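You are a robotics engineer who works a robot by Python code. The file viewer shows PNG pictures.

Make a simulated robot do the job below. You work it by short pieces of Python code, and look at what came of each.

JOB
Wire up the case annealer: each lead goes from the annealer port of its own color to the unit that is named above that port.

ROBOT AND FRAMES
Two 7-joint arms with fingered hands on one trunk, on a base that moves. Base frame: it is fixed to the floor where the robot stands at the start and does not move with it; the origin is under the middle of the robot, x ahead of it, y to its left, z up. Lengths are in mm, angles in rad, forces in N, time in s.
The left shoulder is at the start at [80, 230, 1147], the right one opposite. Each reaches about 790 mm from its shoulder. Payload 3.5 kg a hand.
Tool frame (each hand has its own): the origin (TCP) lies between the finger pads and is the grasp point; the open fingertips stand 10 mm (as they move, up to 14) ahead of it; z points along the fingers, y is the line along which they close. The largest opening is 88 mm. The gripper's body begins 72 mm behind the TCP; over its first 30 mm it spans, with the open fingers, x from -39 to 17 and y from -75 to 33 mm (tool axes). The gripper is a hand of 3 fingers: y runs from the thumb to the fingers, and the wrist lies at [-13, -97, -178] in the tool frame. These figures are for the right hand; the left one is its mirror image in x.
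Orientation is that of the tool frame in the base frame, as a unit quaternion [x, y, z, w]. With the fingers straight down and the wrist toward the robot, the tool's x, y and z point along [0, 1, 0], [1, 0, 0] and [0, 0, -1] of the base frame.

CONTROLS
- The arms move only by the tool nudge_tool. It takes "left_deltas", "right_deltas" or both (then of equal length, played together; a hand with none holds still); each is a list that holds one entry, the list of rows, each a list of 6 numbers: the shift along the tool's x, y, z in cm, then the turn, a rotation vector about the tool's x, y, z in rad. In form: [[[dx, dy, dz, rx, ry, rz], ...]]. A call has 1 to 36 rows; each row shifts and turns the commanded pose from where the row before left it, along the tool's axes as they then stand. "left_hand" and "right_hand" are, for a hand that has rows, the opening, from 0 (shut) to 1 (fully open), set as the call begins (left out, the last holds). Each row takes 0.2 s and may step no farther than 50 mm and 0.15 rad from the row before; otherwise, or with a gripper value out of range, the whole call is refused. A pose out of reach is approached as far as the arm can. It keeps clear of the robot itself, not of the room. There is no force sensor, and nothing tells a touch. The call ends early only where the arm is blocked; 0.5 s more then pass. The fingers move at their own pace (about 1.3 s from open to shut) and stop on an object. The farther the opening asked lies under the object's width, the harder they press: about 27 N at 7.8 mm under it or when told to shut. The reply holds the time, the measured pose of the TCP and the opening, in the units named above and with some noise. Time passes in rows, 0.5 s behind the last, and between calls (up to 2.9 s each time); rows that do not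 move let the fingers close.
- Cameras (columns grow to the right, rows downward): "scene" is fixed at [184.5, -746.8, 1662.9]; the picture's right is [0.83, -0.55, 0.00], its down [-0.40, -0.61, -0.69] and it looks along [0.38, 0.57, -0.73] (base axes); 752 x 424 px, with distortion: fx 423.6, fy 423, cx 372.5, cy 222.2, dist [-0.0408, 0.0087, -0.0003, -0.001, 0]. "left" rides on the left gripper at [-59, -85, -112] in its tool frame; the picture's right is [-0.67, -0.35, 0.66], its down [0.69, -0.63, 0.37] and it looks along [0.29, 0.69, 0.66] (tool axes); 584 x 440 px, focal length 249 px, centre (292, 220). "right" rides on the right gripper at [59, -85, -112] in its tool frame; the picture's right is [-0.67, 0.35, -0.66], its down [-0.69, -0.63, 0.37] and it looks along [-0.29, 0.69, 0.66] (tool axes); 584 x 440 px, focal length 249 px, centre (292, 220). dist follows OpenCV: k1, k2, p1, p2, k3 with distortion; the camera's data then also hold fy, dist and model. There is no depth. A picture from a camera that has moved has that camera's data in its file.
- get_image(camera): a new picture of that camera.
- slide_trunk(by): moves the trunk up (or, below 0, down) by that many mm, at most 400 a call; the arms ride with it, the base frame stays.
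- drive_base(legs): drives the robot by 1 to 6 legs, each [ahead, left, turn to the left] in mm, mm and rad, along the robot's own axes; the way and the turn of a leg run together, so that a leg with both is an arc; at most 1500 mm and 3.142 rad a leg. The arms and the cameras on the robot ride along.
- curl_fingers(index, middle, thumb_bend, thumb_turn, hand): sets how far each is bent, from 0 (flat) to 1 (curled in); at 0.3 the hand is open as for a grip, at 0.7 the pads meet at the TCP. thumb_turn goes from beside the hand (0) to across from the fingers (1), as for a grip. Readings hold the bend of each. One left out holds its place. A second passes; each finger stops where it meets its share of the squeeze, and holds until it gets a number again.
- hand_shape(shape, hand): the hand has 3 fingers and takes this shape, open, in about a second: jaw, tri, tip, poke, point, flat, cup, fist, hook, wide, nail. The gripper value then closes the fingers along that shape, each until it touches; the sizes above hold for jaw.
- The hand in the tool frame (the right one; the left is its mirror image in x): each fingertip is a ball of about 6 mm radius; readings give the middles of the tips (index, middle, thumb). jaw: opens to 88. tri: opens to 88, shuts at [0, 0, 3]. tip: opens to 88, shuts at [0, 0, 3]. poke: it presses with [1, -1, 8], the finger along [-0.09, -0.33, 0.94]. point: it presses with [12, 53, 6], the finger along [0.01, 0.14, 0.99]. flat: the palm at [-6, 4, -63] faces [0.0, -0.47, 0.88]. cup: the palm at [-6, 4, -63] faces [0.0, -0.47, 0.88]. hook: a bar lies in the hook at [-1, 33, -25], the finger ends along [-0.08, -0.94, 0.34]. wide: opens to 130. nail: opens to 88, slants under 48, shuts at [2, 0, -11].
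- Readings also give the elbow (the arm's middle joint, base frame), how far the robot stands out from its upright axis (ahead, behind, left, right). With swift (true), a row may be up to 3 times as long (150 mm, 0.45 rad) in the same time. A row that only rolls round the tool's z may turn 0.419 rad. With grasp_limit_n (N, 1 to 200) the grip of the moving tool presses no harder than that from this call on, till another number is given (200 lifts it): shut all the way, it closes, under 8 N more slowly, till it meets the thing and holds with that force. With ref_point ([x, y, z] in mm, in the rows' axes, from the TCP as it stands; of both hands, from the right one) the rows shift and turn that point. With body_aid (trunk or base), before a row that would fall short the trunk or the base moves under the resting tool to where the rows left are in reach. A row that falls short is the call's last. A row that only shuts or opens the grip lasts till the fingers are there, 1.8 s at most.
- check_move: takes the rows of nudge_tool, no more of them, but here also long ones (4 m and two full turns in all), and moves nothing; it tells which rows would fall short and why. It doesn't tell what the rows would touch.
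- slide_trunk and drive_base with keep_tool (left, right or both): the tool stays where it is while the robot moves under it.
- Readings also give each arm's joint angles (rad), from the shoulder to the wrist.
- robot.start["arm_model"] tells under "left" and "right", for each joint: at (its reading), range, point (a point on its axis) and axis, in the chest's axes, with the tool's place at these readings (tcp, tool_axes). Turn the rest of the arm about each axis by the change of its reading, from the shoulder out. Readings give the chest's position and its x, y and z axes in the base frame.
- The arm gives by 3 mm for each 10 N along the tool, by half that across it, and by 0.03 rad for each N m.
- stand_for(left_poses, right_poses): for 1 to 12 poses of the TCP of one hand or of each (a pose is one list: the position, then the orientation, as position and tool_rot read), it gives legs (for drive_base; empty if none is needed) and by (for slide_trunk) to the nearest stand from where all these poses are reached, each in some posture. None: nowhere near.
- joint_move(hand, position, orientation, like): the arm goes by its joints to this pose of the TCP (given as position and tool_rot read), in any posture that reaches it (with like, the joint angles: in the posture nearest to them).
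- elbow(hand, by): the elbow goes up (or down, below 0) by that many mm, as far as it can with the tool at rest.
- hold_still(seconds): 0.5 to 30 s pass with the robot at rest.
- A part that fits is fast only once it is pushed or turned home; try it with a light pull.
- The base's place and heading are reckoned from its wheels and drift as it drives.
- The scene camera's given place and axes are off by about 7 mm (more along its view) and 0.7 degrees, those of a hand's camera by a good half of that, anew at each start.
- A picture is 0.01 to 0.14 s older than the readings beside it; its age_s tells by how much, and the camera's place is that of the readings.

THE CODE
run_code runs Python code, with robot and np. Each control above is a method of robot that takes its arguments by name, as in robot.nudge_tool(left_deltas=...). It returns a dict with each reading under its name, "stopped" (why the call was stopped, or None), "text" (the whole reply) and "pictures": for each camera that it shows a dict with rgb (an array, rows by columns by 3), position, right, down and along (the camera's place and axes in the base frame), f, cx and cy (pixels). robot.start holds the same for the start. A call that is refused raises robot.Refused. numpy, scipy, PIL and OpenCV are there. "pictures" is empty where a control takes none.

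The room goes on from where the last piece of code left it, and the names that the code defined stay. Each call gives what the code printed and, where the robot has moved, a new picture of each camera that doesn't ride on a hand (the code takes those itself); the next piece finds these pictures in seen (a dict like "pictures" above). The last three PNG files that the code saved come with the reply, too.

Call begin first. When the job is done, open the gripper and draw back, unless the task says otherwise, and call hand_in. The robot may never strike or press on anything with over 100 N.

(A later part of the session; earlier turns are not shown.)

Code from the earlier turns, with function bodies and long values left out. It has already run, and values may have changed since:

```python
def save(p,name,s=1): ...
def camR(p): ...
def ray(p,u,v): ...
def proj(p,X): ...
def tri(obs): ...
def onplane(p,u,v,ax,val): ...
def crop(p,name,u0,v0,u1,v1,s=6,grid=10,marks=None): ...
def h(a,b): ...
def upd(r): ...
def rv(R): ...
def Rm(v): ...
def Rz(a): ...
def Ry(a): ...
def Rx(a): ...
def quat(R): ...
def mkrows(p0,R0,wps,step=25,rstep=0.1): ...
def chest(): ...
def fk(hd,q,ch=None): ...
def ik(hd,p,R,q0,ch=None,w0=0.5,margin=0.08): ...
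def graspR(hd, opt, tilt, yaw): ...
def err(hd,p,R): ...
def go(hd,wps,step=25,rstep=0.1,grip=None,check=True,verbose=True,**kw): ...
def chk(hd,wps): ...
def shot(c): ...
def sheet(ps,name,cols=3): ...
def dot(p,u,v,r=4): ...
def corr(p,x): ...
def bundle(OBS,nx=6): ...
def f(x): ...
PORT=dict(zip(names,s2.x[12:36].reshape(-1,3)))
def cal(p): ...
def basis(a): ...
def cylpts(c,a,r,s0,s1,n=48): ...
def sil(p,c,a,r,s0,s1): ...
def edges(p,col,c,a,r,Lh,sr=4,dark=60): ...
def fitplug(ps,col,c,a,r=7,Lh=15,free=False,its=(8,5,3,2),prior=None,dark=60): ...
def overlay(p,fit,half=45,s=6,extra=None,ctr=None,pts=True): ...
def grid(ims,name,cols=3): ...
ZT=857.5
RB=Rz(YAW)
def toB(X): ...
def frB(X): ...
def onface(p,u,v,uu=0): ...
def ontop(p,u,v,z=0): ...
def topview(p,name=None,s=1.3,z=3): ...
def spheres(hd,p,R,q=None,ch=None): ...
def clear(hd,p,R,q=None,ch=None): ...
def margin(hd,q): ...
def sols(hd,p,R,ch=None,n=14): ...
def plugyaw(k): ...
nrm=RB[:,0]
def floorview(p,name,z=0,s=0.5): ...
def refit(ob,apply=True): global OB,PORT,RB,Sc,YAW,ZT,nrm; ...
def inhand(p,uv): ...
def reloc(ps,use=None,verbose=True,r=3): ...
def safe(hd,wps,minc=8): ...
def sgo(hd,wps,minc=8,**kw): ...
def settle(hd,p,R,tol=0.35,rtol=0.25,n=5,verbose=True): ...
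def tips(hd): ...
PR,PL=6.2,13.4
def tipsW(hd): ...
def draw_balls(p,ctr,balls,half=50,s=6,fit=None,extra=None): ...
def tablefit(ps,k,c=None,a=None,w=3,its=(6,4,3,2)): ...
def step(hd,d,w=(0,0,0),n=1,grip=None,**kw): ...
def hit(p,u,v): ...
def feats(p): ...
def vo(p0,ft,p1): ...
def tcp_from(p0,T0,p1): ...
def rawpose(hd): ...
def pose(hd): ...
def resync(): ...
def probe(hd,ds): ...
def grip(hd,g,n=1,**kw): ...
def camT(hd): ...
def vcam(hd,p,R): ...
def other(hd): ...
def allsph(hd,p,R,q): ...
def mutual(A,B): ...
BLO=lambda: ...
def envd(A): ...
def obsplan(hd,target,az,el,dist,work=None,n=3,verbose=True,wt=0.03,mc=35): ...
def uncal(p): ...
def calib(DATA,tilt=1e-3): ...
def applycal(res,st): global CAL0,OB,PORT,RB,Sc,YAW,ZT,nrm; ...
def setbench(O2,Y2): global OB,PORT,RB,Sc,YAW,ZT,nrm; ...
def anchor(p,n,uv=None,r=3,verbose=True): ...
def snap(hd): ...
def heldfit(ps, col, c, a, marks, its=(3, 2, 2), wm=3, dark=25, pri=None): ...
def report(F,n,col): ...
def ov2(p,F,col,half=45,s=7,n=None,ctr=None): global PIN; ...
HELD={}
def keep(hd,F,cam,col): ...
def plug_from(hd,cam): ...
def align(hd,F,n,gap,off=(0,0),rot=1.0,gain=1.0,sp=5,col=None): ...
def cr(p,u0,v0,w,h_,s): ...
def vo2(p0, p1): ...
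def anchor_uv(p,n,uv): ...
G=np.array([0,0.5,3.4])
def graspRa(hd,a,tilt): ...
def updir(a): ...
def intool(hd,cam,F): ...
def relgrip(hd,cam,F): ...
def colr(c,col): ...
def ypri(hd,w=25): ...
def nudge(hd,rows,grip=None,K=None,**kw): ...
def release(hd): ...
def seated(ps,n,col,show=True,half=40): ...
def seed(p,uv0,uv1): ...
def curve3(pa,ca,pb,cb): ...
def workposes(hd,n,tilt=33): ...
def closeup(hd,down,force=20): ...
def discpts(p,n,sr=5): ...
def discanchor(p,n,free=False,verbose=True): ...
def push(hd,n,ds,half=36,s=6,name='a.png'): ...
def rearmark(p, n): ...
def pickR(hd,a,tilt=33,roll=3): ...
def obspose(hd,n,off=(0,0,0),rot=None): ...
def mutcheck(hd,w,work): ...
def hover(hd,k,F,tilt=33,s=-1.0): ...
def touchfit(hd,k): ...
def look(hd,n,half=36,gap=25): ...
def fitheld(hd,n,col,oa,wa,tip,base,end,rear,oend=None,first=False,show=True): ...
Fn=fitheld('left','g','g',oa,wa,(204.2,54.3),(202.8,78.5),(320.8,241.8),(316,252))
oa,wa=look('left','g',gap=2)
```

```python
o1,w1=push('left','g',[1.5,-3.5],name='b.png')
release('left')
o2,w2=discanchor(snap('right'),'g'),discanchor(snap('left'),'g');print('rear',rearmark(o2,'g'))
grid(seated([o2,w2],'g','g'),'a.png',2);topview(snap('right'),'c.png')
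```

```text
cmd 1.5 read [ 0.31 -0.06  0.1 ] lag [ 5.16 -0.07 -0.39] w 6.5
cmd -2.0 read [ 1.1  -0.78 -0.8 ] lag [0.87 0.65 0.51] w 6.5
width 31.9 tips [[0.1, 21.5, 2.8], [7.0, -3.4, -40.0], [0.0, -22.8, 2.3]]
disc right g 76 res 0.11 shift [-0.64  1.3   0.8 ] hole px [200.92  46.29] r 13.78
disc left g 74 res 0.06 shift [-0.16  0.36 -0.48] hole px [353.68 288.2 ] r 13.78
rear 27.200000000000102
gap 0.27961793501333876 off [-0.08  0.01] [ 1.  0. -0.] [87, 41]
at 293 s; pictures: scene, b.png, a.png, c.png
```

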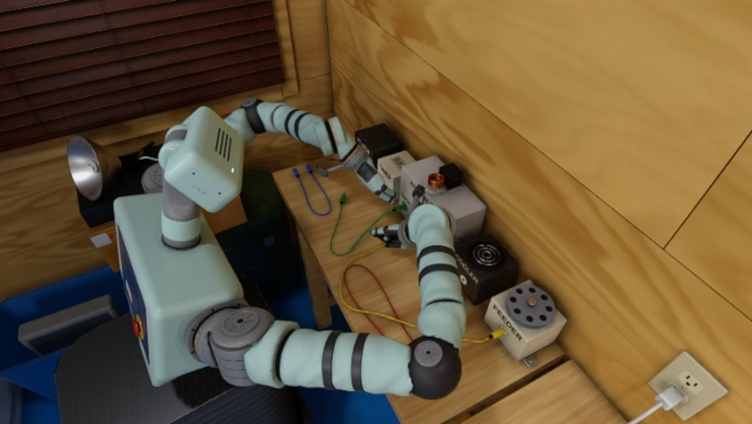

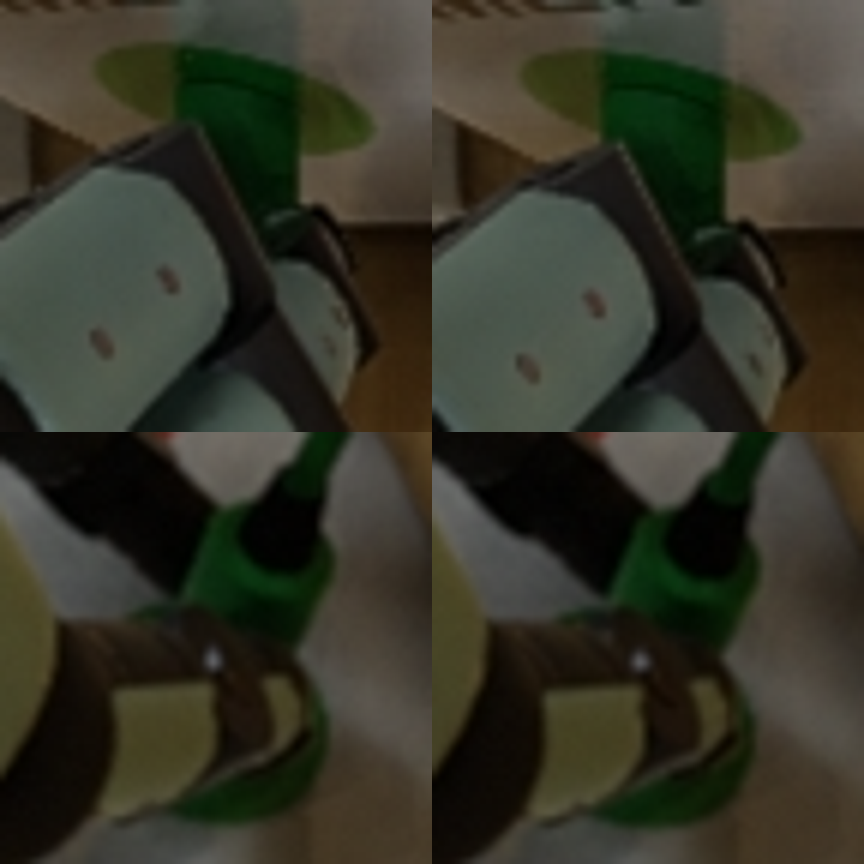

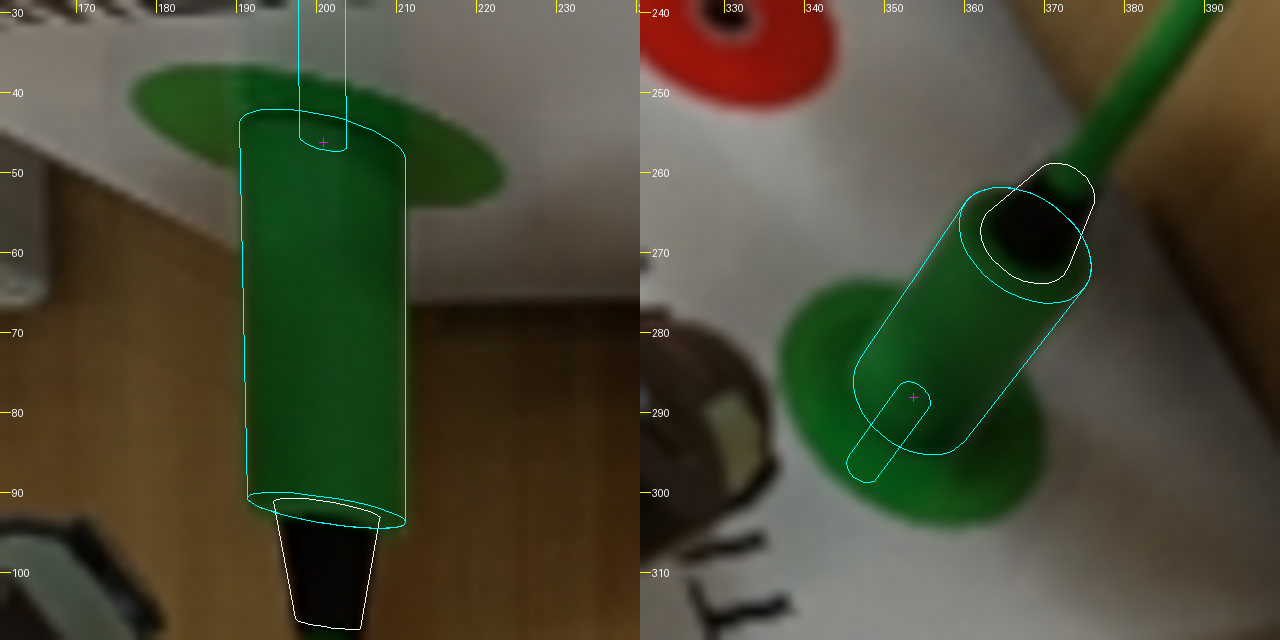

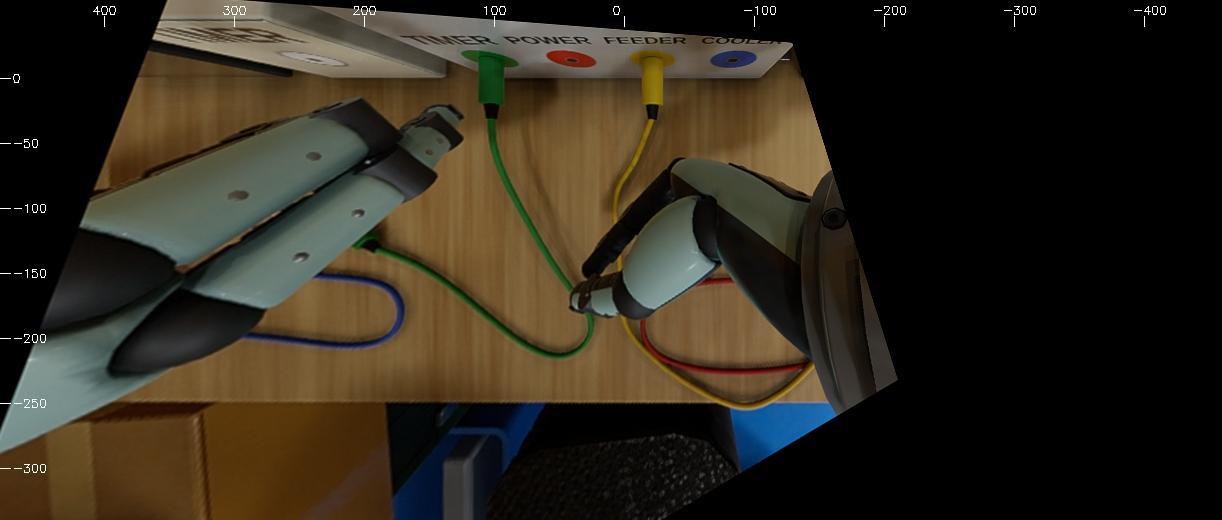

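```python
c=frB([-122,208,6.2]);a=RB@np.array([np.cos(1.2),np.sin(1.2),0]);Rg=pickR('left',a)
print(mutcheck('right',pose('right'),[(c,Rg)]))
sgo('left',[(frB([-70,130,100]),pickR('left',Rz(25)@nrm)),(c-Rg@G+[0,0,50],Rg)],grip=24/88)
r=snap('left');F=tablefit([r],'g1',c,a,its=(10,8,5,3,2));print(toB(F['c']),F['a']@RB,F['n'])
grid([ov2(r,F,'g',60,6,None,F['c'])],'a.png',1)
wT=workposes('left','T');w=obspose('right','T',(0,5,8));print(mutcheck('right',w,wT));print(safe('right',w));print(chk('left',[wT[1],wT[0]])['text'])
```

```text
[np.float64(136.0)]
left at [576.93   7.06 920.1 ] err [-1.3   0.4   0.01] [-0.03  0.22 -0.07] q [2.033, 1.086, -1.395, 2.325, 1.607, -1.99, 1.691]
   clear (np.float64(73.8), 'idx', 'table') elbow [-294.  446.  244.]
[-115.7   205.68    4.58] [0.6 0.8 0. ] [92]
[np.float64(60.0), np.float64(37.0)]
True
every row is in reach
left fingertips at the last pose, as now bent (base frame): [[679.0, -44.0, 902.0], [664.0, -21.0, 941.0], [683.0, -7.0, 903.0]]
at 296 s; pictures: scene, a.png
```

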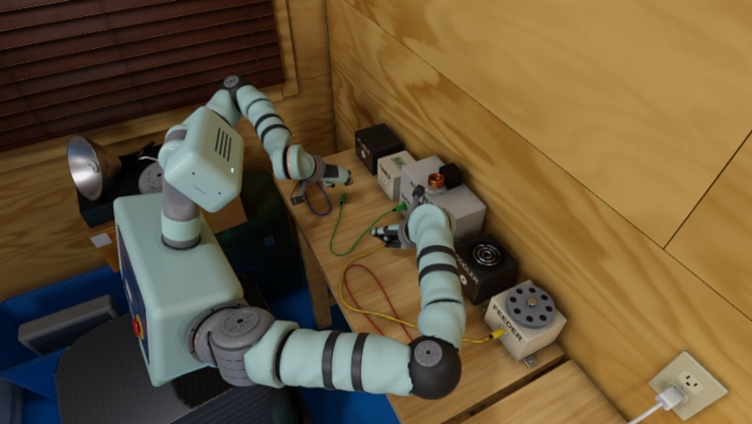

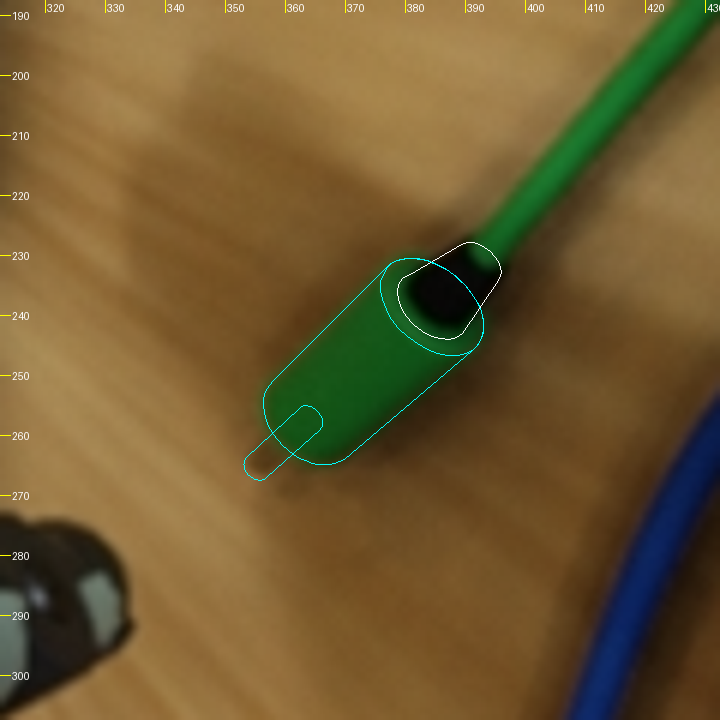

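```python
def onbench(F,p):
    F=dict(F);d=F['c']-p['position'];F['c']=p['position']+d*(ZT+6.2-p['position'][2])/d[2];return F
F=onbench(F,r);print(toB(F['c']))
F2=hover('left','g1',F,s=-0.5)
```

```text
[-117.51  204.72    6.2 ]
left at [579.69   4.5  875.04] err [-0.62 -0.74  0.07] [-0.17  0.12 -0.08] q [1.801, 1.161, -1.326, 2.389, 1.278, -1.698, 1.328]
[-114.63  205.84    6.2 ] [ 0.61  0.79 -0.  ] [43] 0.06
plug in tool [-2.53  2.15 10.75] [0.83 0.01 0.55] | pinch rel plug: along -2.8 side -2.7 above 8.8 each [8.4 9.1]
[[  0.1  17.6   2.4]
 [  7.   -3.4 -40. ]
 [ -0.1 -18.7   1.4]]
at 298 s; pictures: scene, a.png
```

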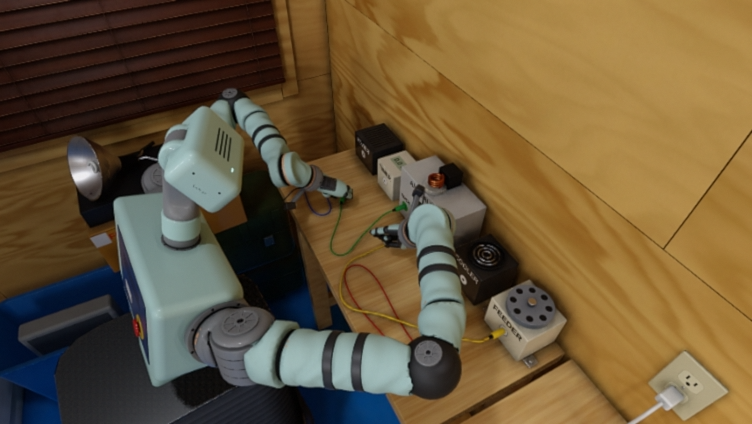

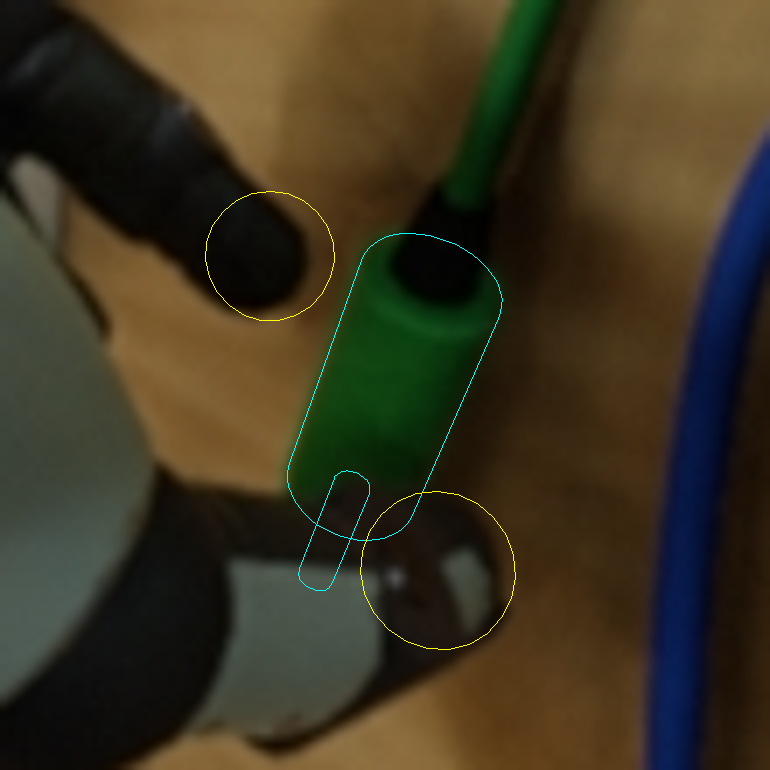

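```python
p1=probe('left',[(0,0,-3.5),(0,0,-1.5),(0,0,-1.2),(0,0,-1.2)])
c,a=touchfit('left','g1');print('lag',pose('left')[0]-rawpose('left')[0])
```

```text
[ 0.   0.  -3.5] read [579.8   5.7 871.5] true [-0.35 -0.1  -3.2 ] tips [  0.1  17.6   2.4  -0.1 -18.7   1.4]
[ 0.  0. -5.] read [579.2   5.2 871.1] true [-0.34  0.05 -4.57] tips [  0.1  17.6   2.4  -0.1 -18.7   1.4]
[ 0.   0.  -6.2] read [578.3   4.  870.3] true [-1.33 -0.88 -4.42] tips [  0.1  17.6   2.4   0.9 -19.4   3.3]
[ 0.   0.  -7.4] read [578.3   4.5 870. ] true [-1.15 -0.39 -4.89] tips [  0.1  17.6   2.4   0.8 -18.1   2.5]
zfix -1.7 [25] 0.03
plug in tool [ 1.17 -1.91  2.7 ] [0.83 0.   0.55] | pinch rel plug: along -0.7 side 1.7 above -0.2 each [-0.3 -0. ]
lag [ 1.39  0.   -2.36]
at 300 s; pictures: scene, b.png
```

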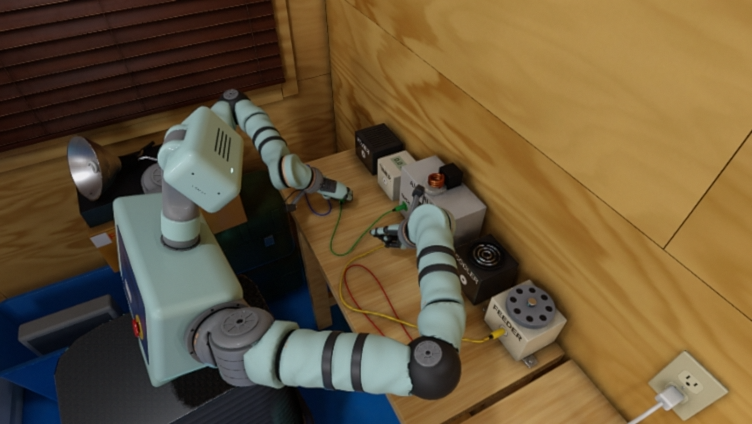

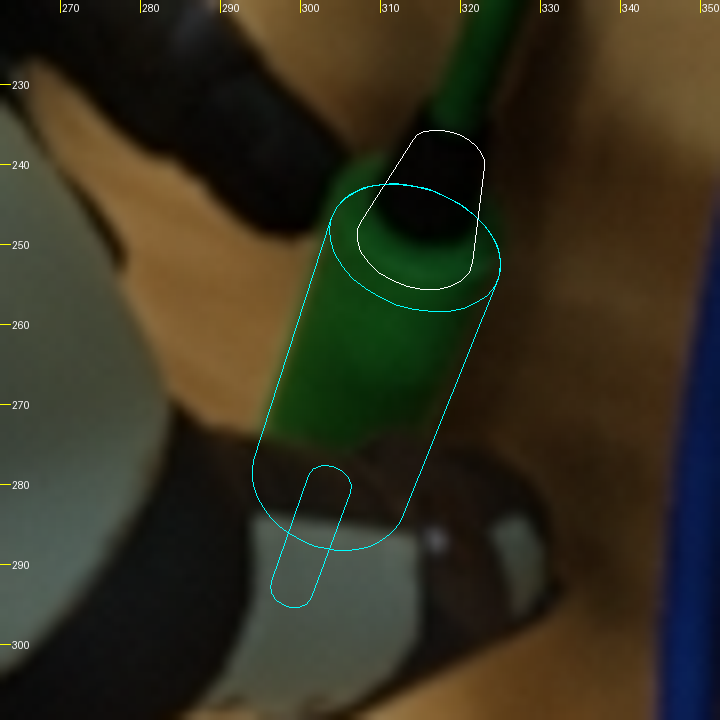

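```python
g1=closeup('left',-0.3)
import shutil;shutil.copy('a.png','c.png')
Ri=pickR('left',nrm);p,R=pose('left');HELD.pop('left',None)
assert np.linalg.norm(tips('left')[0]-tips('left')[2])>17
sgo('left',[(p+RB@[8,0,25],R),(PORT['T']-52*nrm-Ri@G,Ri)],step=14,rstep=0.07)
sgo('right',obspose('right','T',(0,5,8)))
oa,wa=look('left','T')
```

```text
lag z -2.9560951371788633
width 6.3 tips [[-1.5, 8.2, 2.6], [6.7, -3.1, -45.7], [4.3, -10.2, 1.8]]
6.2 [-1.5  8.2  2.6  2.5 -9.9  2.6]
7.8 [ -2.2   8.4   2.9  -0.9 -12.4   2.5]
left at [641.53 -21.29 904.44] err [ 0.65  0.01 -0.53] [-0.01  0.07 -0.08] q [1.676, 1.274, -1.131, 1.958, 1.93, -0.848, -0.583]
   clear (np.float64(54.2), 'mid', 'T') elbow [-334.  510.  184.]
right at [565.54 -85.95 926.44] err [-0.24 -1.27  0.06] [ 0.17 -0.01  0.04] q [1.902, 0.979, -1.326, 1.731, 2.494, -1.204, 2.21]
   clear (np.float64(20.7), 'wrist', 'coil') elbow [-181. -294.  205.]
6.2 [ -0.8   8.1   2.7   2.1 -12.6   1.3]
disc right T 86 res 0.06 shift [-0.4   0.72  0.42] hole px [199.27  44.98] r 11.64
disc left T 67 res 0.17 shift [ 0.22  0.5  -0.12] hole px [293.09 308.82] r 11.64
at 310 s; pictures: scene, c.png, a.png, b.png
```

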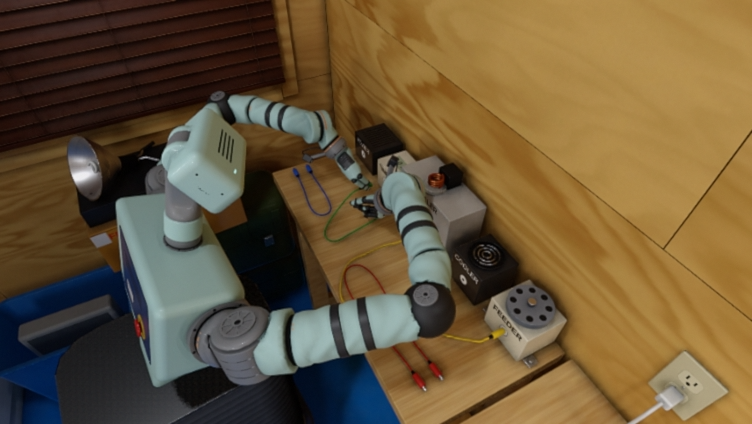

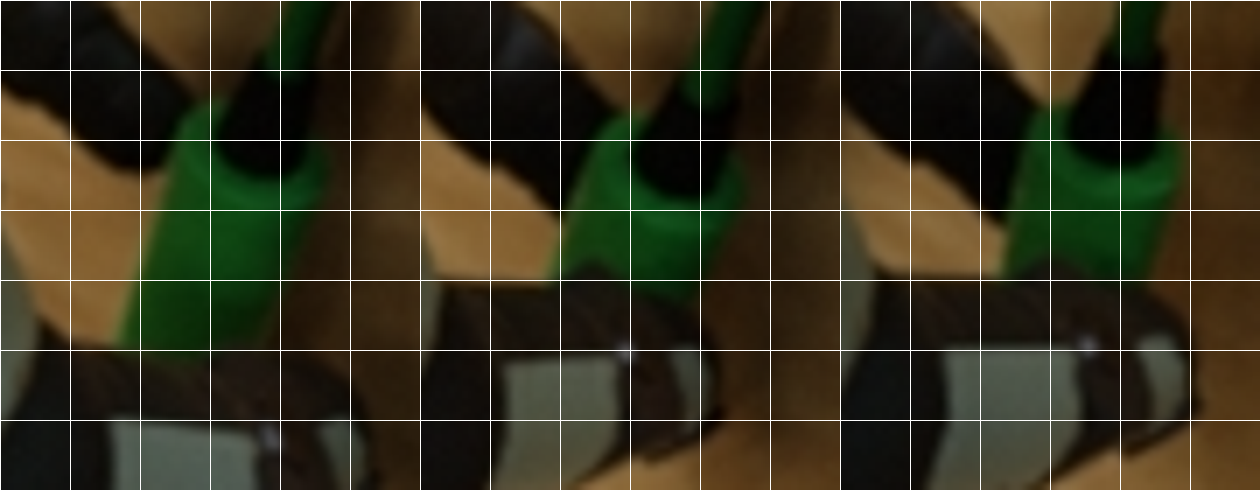

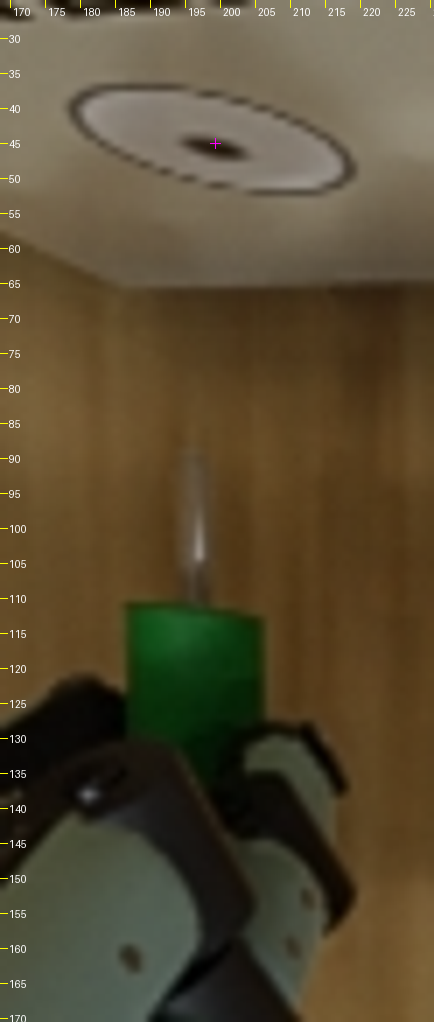

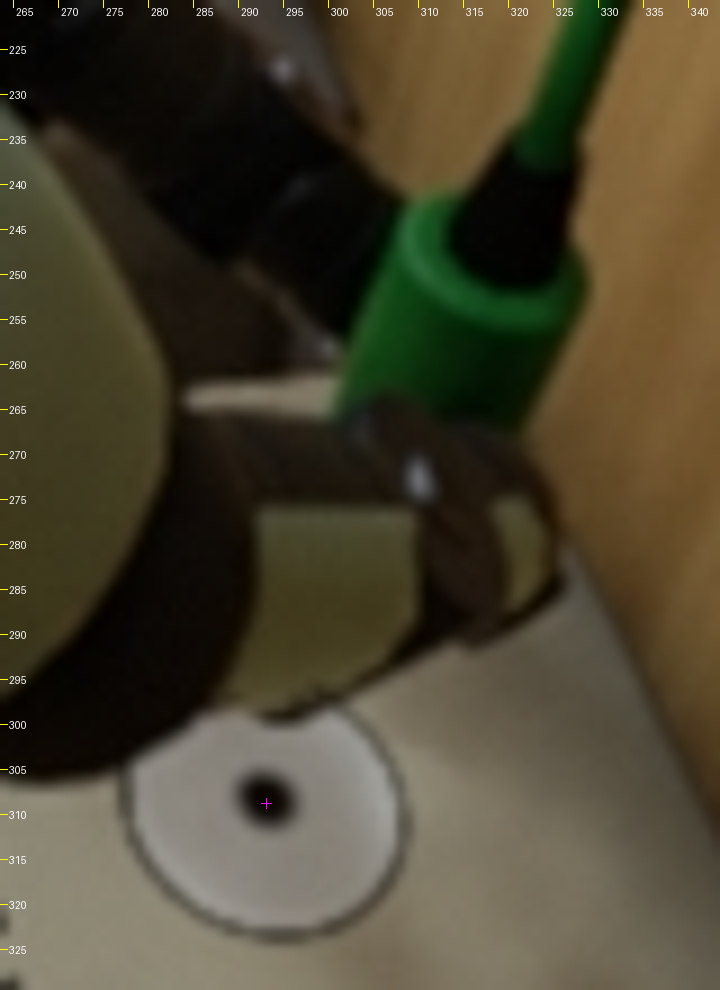

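```python
Fn=fitheld('left','T','g',oa,wa,(196.4,88.3),(196.5,112),(323.8,237),(318.3,248.2),show=False)
align('left',Fn,'T',3.5)
oa,wa=look('left','T',gap=3)
```

```text
marks only [-52.73 186.7   40.72] [ 1.   -0.03  0.08] | fit [-52.59 187.45  40.64] [ 1.   -0.01  0.07] [47, 37] 0.13 mark res [-1.4  0.1 -0.3 -0.2 -0.2  1.   0.1  0.8]
tip rel hole [-25.26   2.05   2.43] yaw -0.8 pitch 3.8
plug in tool [ 0.23 -0.83  4.67] [0.87 0.02 0.49]
plug in tool [ 0.23 -0.83  4.67] [0.87 0.02 0.49] | pinch rel plug: along -1.0 side -1.4 above 2.5 each [1.2 3.9]
move [21.9  -2.48 -0.52] turn [0.   3.76 0.84]
6.2 [ -0.8   8.1   2.7   2.1 -12.6   1.3]
disc right T 81 res 0.09 shift [-0.43  0.67  0.37] hole px [199.1   45.11] r 11.64
disc left T 42 res 0.23 shift [0.58 0.17 0.93] hole px [297.17 294.56] r 11.64
tip rel hole [-2.32 -0.93 -0.46] yaw -0.1 pitch 0.1
predicted in observer: tip [200.9   49.59] base [201.31  74.44] end [202.27 132.4 ] | own: end [323.61 238.01] rear [318.41 248.96]
at 312 s; pictures: scene, a.png, b.png
```

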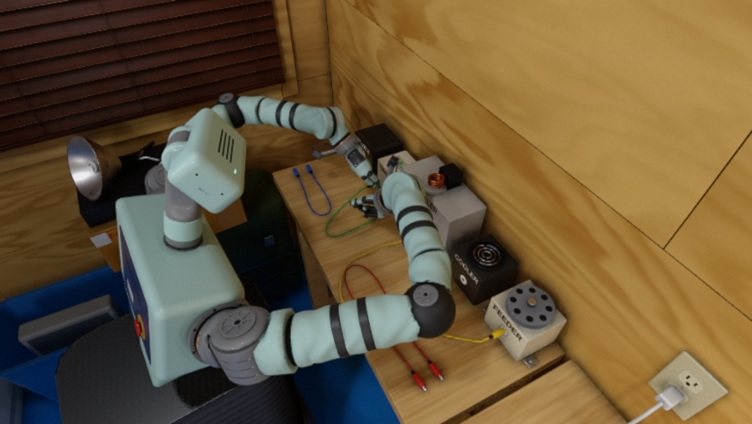

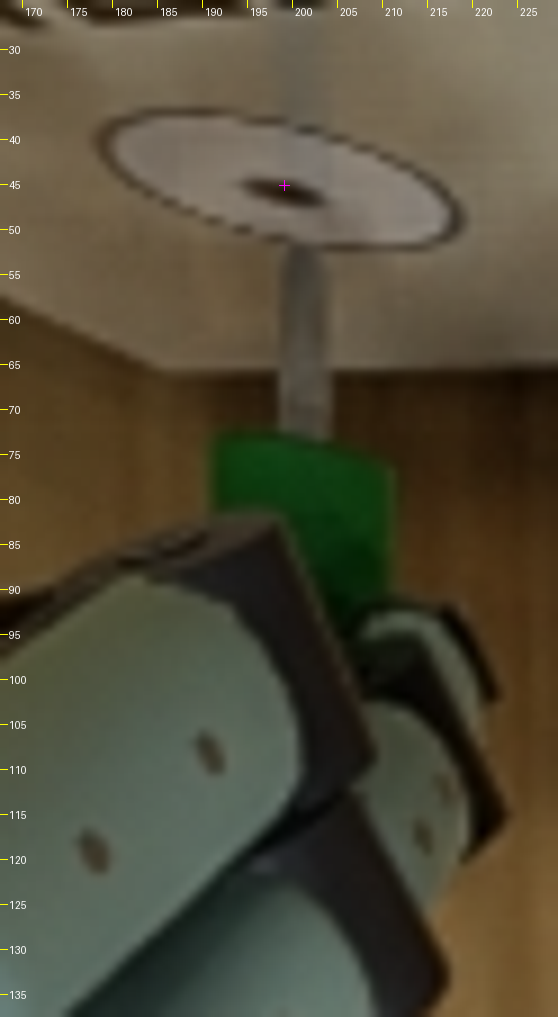

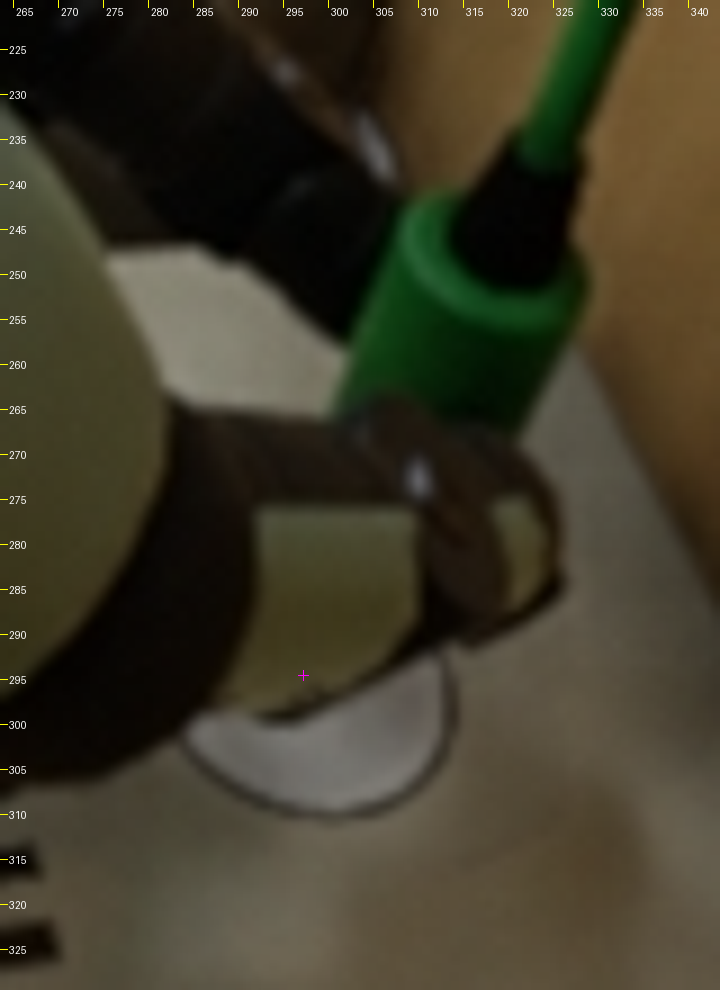

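```python
Fn=fitheld('left','T','g',oa,wa,(201.7,50.8),(201.2,74.5),(323.7,237.6),(318.4,248.6),show=False)
align('left',Fn,'T',2,rot=0.7)
o1,w1=push('left','T',[0,3,3,3])
```

```text
marks only [-29.99 184.18  39.33] [ 1.   -0.   -0.01] | fit [-30.38 184.54  39.61] [ 1.   -0.   -0.01] [45, 35] 0.17 mark res [-1.2  0.2 -0.4  1.1 -0.1  0.   0.2  0.1]
tip rel hole [-2.98 -0.46 -0.69] yaw -0.0 pitch -0.6
plug in tool [-0.26 -1.24  4.22] [0.86 0.02 0.5 ]
plug in tool [-0.26 -1.24  4.22] [0.86 0.02 0.5 ] | pinch rel plug: along -0.4 side -1.0 above 2.4 each [1.  3.7]
move [0.96 0.46 0.47] turn [-0.   -0.44  0.  ]
cmd 0 read [0. 0. 0.] lag [0.33 0.44 0.42] w 6.2
cmd 3 read [1.75 0.51 0.5 ] lag [ 1.58 -0.07 -0.08] w 6.2
cmd 6 read [3.84 0.75 1.1 ] lag [ 2.49 -0.31 -0.68] w 6.2
cmd 9 read [8.58 1.5  2.1 ] lag [ 0.75 -1.06 -1.68] w 6.3
at 315 s; pictures: scene, a.png
```

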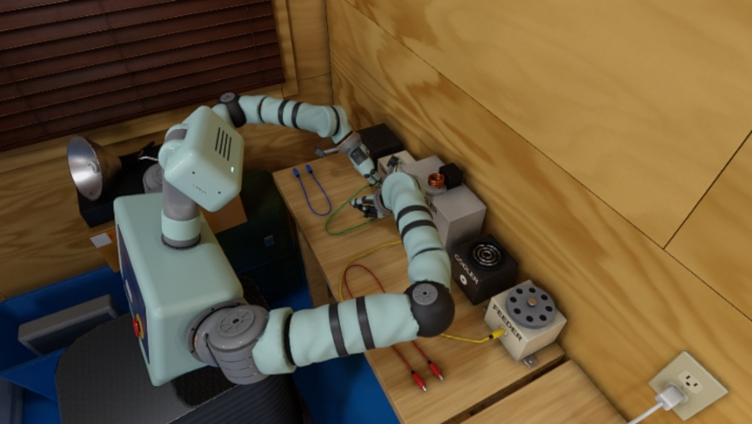

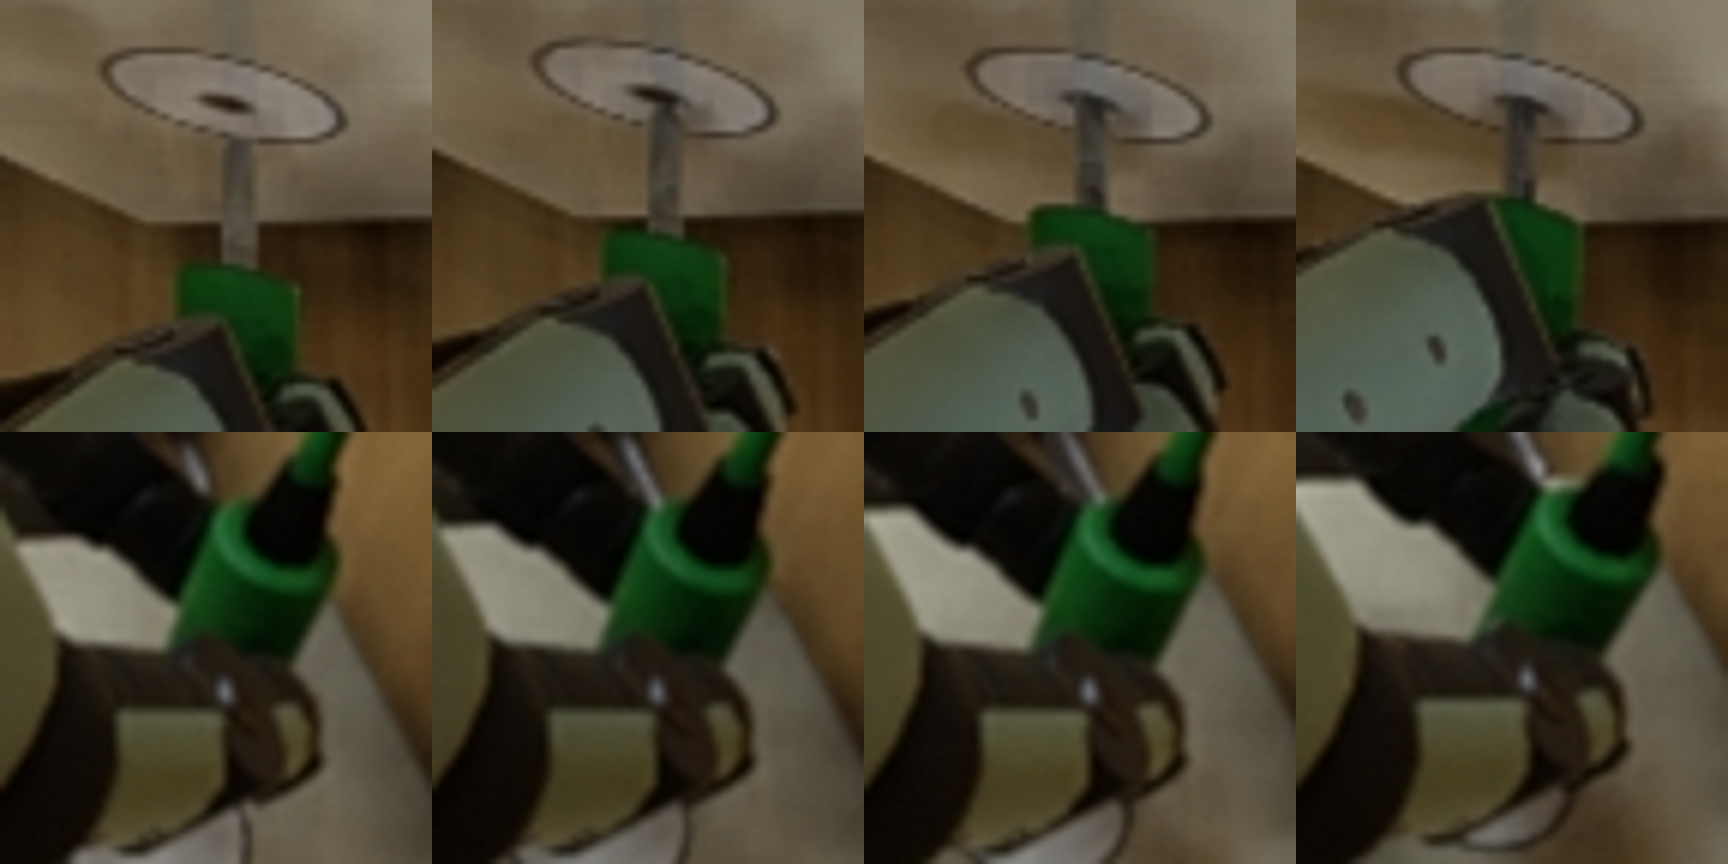

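```python
oa,wa=look('left','T',gap=0)
```

```text
6.3 [ -5.7   6.8   4.3  -0.2 -11.1   3.3]
disc right T 65 res 0.14 shift [-0.35  1.31  0.91] hole px [199.78  44.28] r 11.64
disc left T 16 res 0.03 shift [0.27 0.4  0.02] hole px [301.99 285.52] r 11.64
tip rel hole [4.61 1.08 1.03] yaw 0.0 pitch -0.6
predicted in observer: tip [197.11  35.21] base [197.47  60.44] end [198.33 119.48] | own: end [323.61 237.61] rear [318.57 248.65]
at 315 s; pictures: a.png, b.png
```

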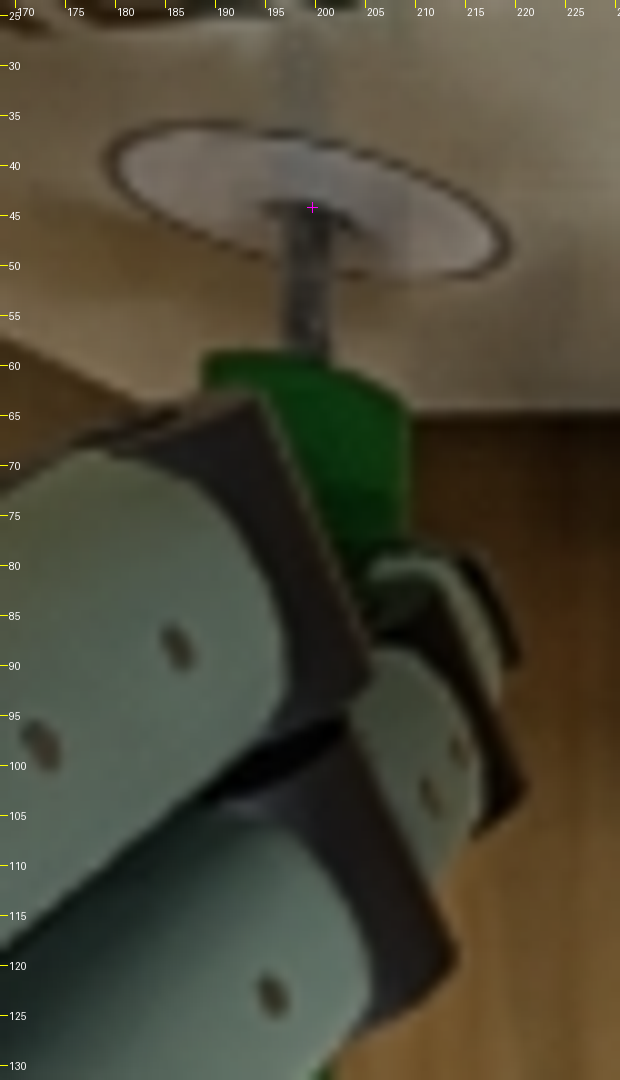

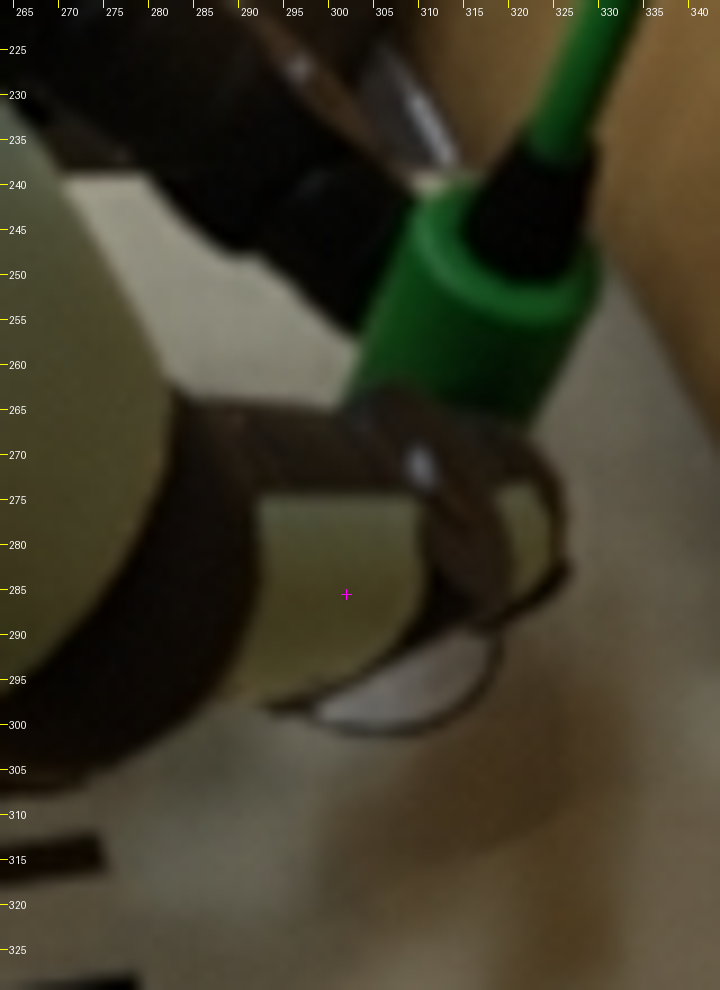

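```python
o1,w1=push('left','T',[(1.5,-0.5,-1.2),2.5,2.5,2.5])
```

```text
cmd 1.5 read [-0.43 -0.65 -2.7 ] lag [ 2.68 -0.91 -0.18] w 5.7
cmd 4.0 read [ 2.27 -0.44 -2.8 ] lag [ 2.48 -1.12 -0.08] w 5.8
cmd 6.5 read [ 3.   -1.56 -1.5 ] lag [ 4.25  0.   -1.38] w 5.8
cmd 9.0 read [ 5.08 -0.42 -1.3 ] lag [ 4.67 -1.15 -1.58] w 5.4
at 317 s; pictures: scene, a.png
```

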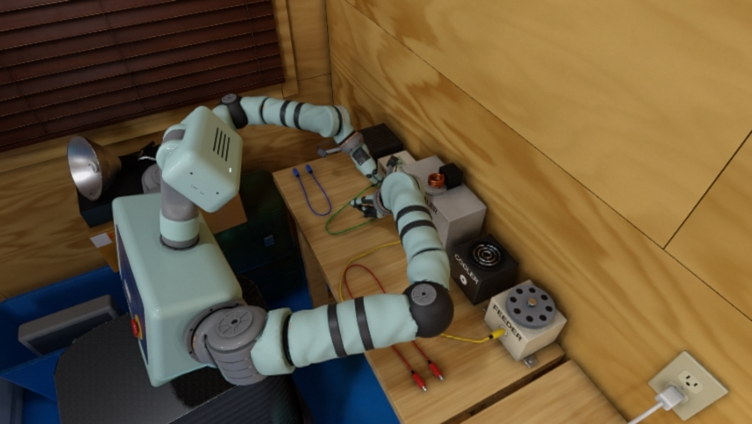

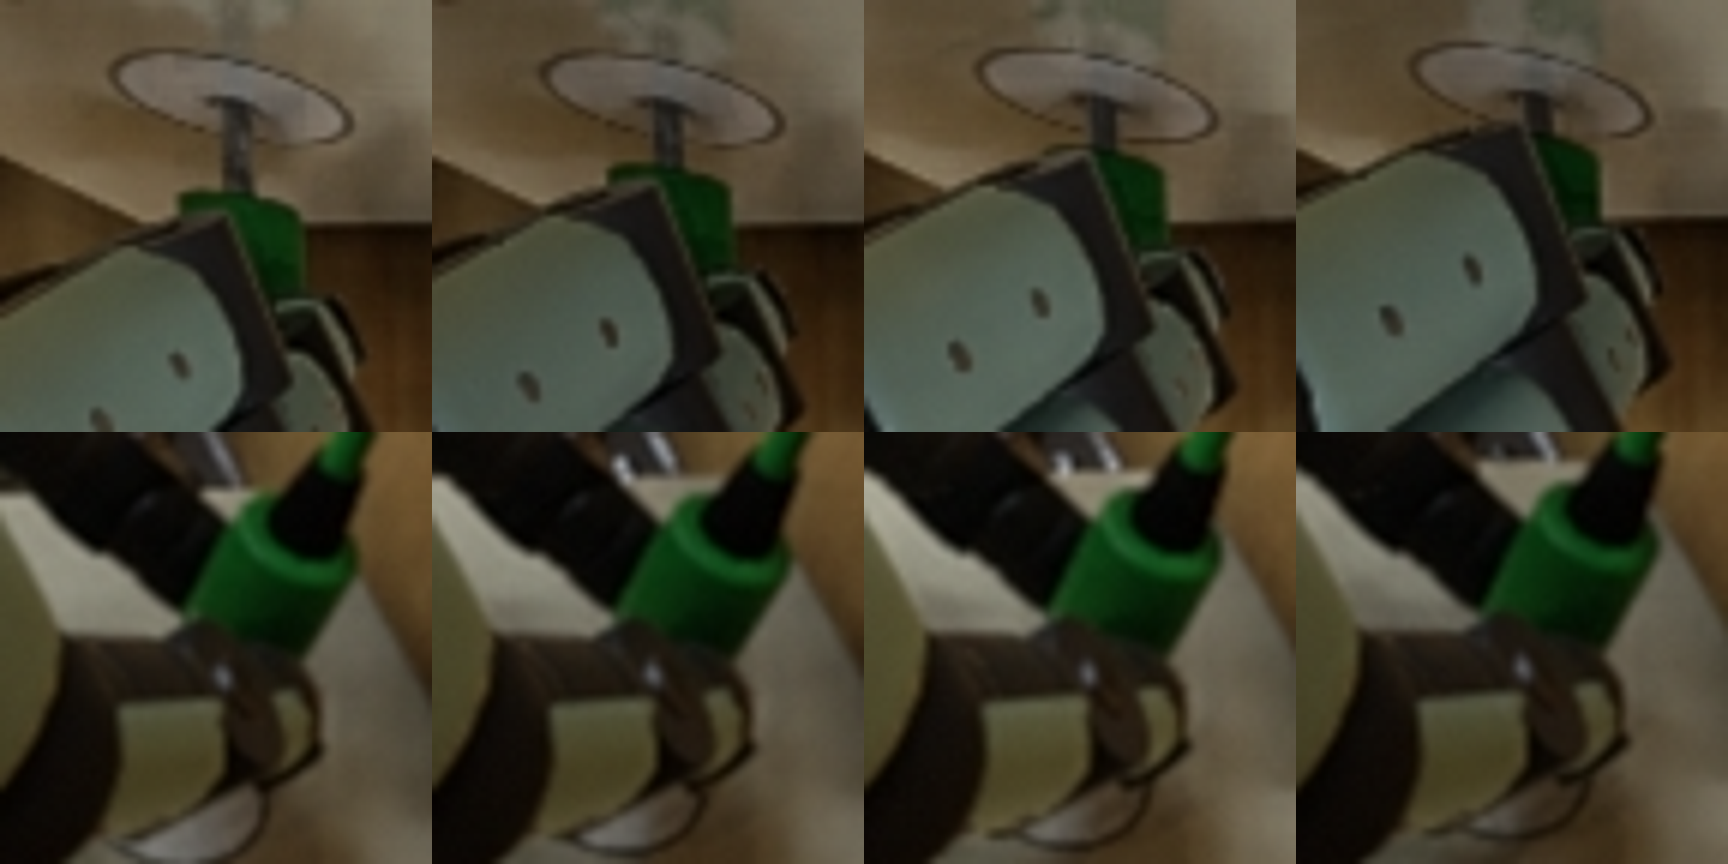

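```python
step('left',-3*nrm,n=2,K=0);grip('left',24/88,n=3)
step('left',RB@[-3.5,0,-2.5],n=2,K=0.3)
oa,wa=discanchor(snap('right'),'T'),discanchor(snap('left'),'T')
Fq=fitplug([oa,wa],'g',PORT['T']-18*nrm,nrm,PR,PL,its=(5,3,2),dark=15,prior=lambda c,a:np.r_[(a-nrm)*30]);report(Fq,'T','g');relgrip('left',wa,Fq)
grid([ov2(x,Fq,'g',45,7,'T',Fq['c']+5*nrm) for x in(oa,wa)],'a.png',2)
```

```text
width 24.7 tips [[-0.6, 17.9, 2.8], [7.6, -3.1, -40.4], [-0.5, -19.4, 2.6]]
disc right T 63 res 0.09 shift [-1.42  2.08  1.14] hole px [200.1   45.13] r 11.64
disc: too few 5
tip rel hole [9.11 2.16 0.44] yaw 5.6 pitch 5.0
plug in tool [ 1.68 -2.48  1.5 ] [ 0.91 -0.07  0.41] | pinch rel plug: along -1.7 side 1.6 above -2.0 each [-2.1 -1.9]
at 320 s; pictures: scene, a.png
```

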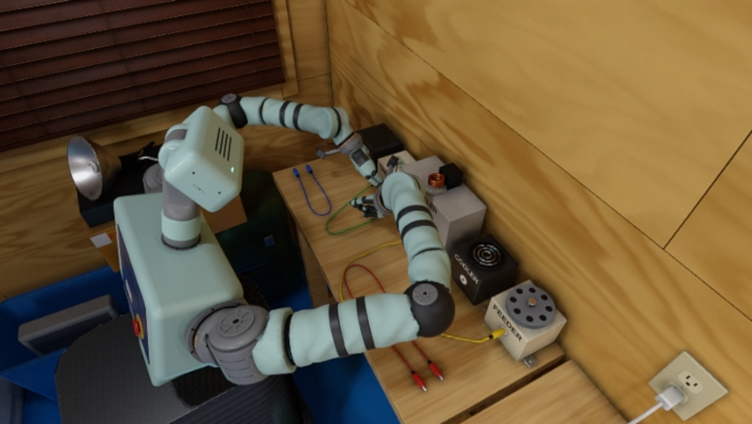

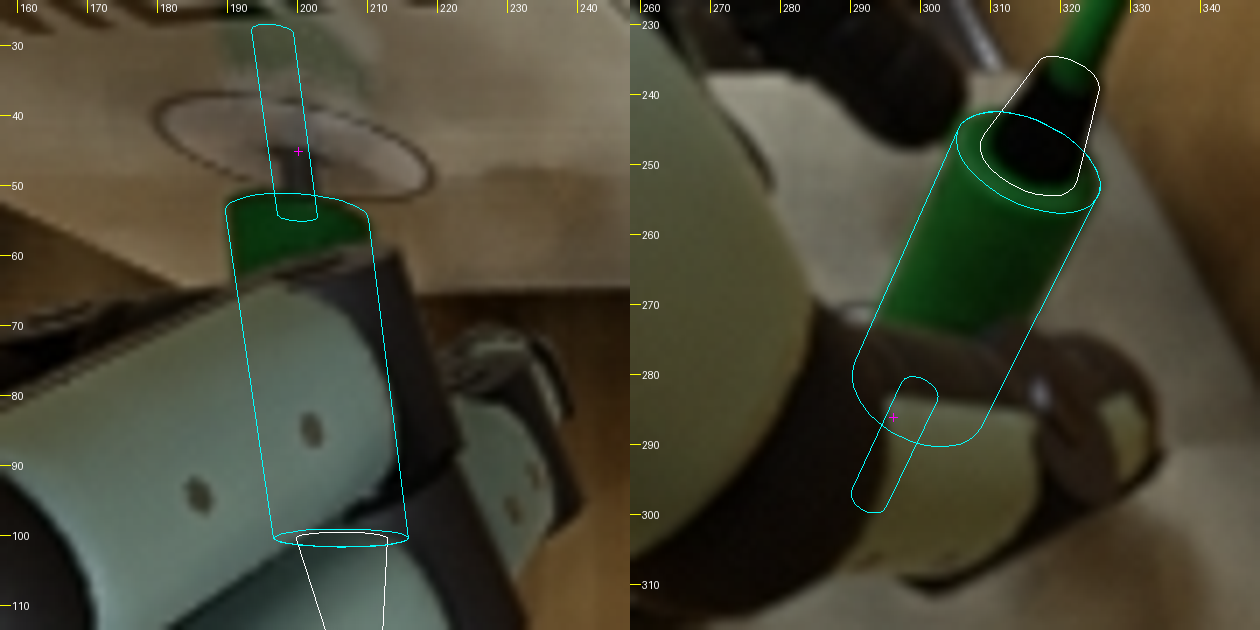

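```python
step('left',RB@[0,0,-0.6],K=0)
grip('left',0.0,grasp_limit_n=20);upd(robot.hold_still(seconds=0.6))
o1,w1=push('left','T',[0,(3,0,0.7),3,2.5])
```

```text
width 6.8 tips [[-1.6, 6.7, 2.4], [6.5, -3.0, -44.0], [0.3, -11.2, 1.9]]
cmd 0 read [0. 0. 0.] lag [-0.67 -1.08 -0.3 ] w 6.8
cmd 3 read [ 0.67  0.28 -0.9 ] lag [ 1.66 -1.36  1.3 ] w 6.8
cmd 6 read [ 2.23 -0.14  0.4 ] lag [ 3.1  -0.94  0.  ] w 6.8
cmd 8.5 read [ 2.   -0.77  1.3 ] lag [ 5.83 -0.31 -0.9 ] w 6.8
at 324 s; pictures: scene, a.png
```

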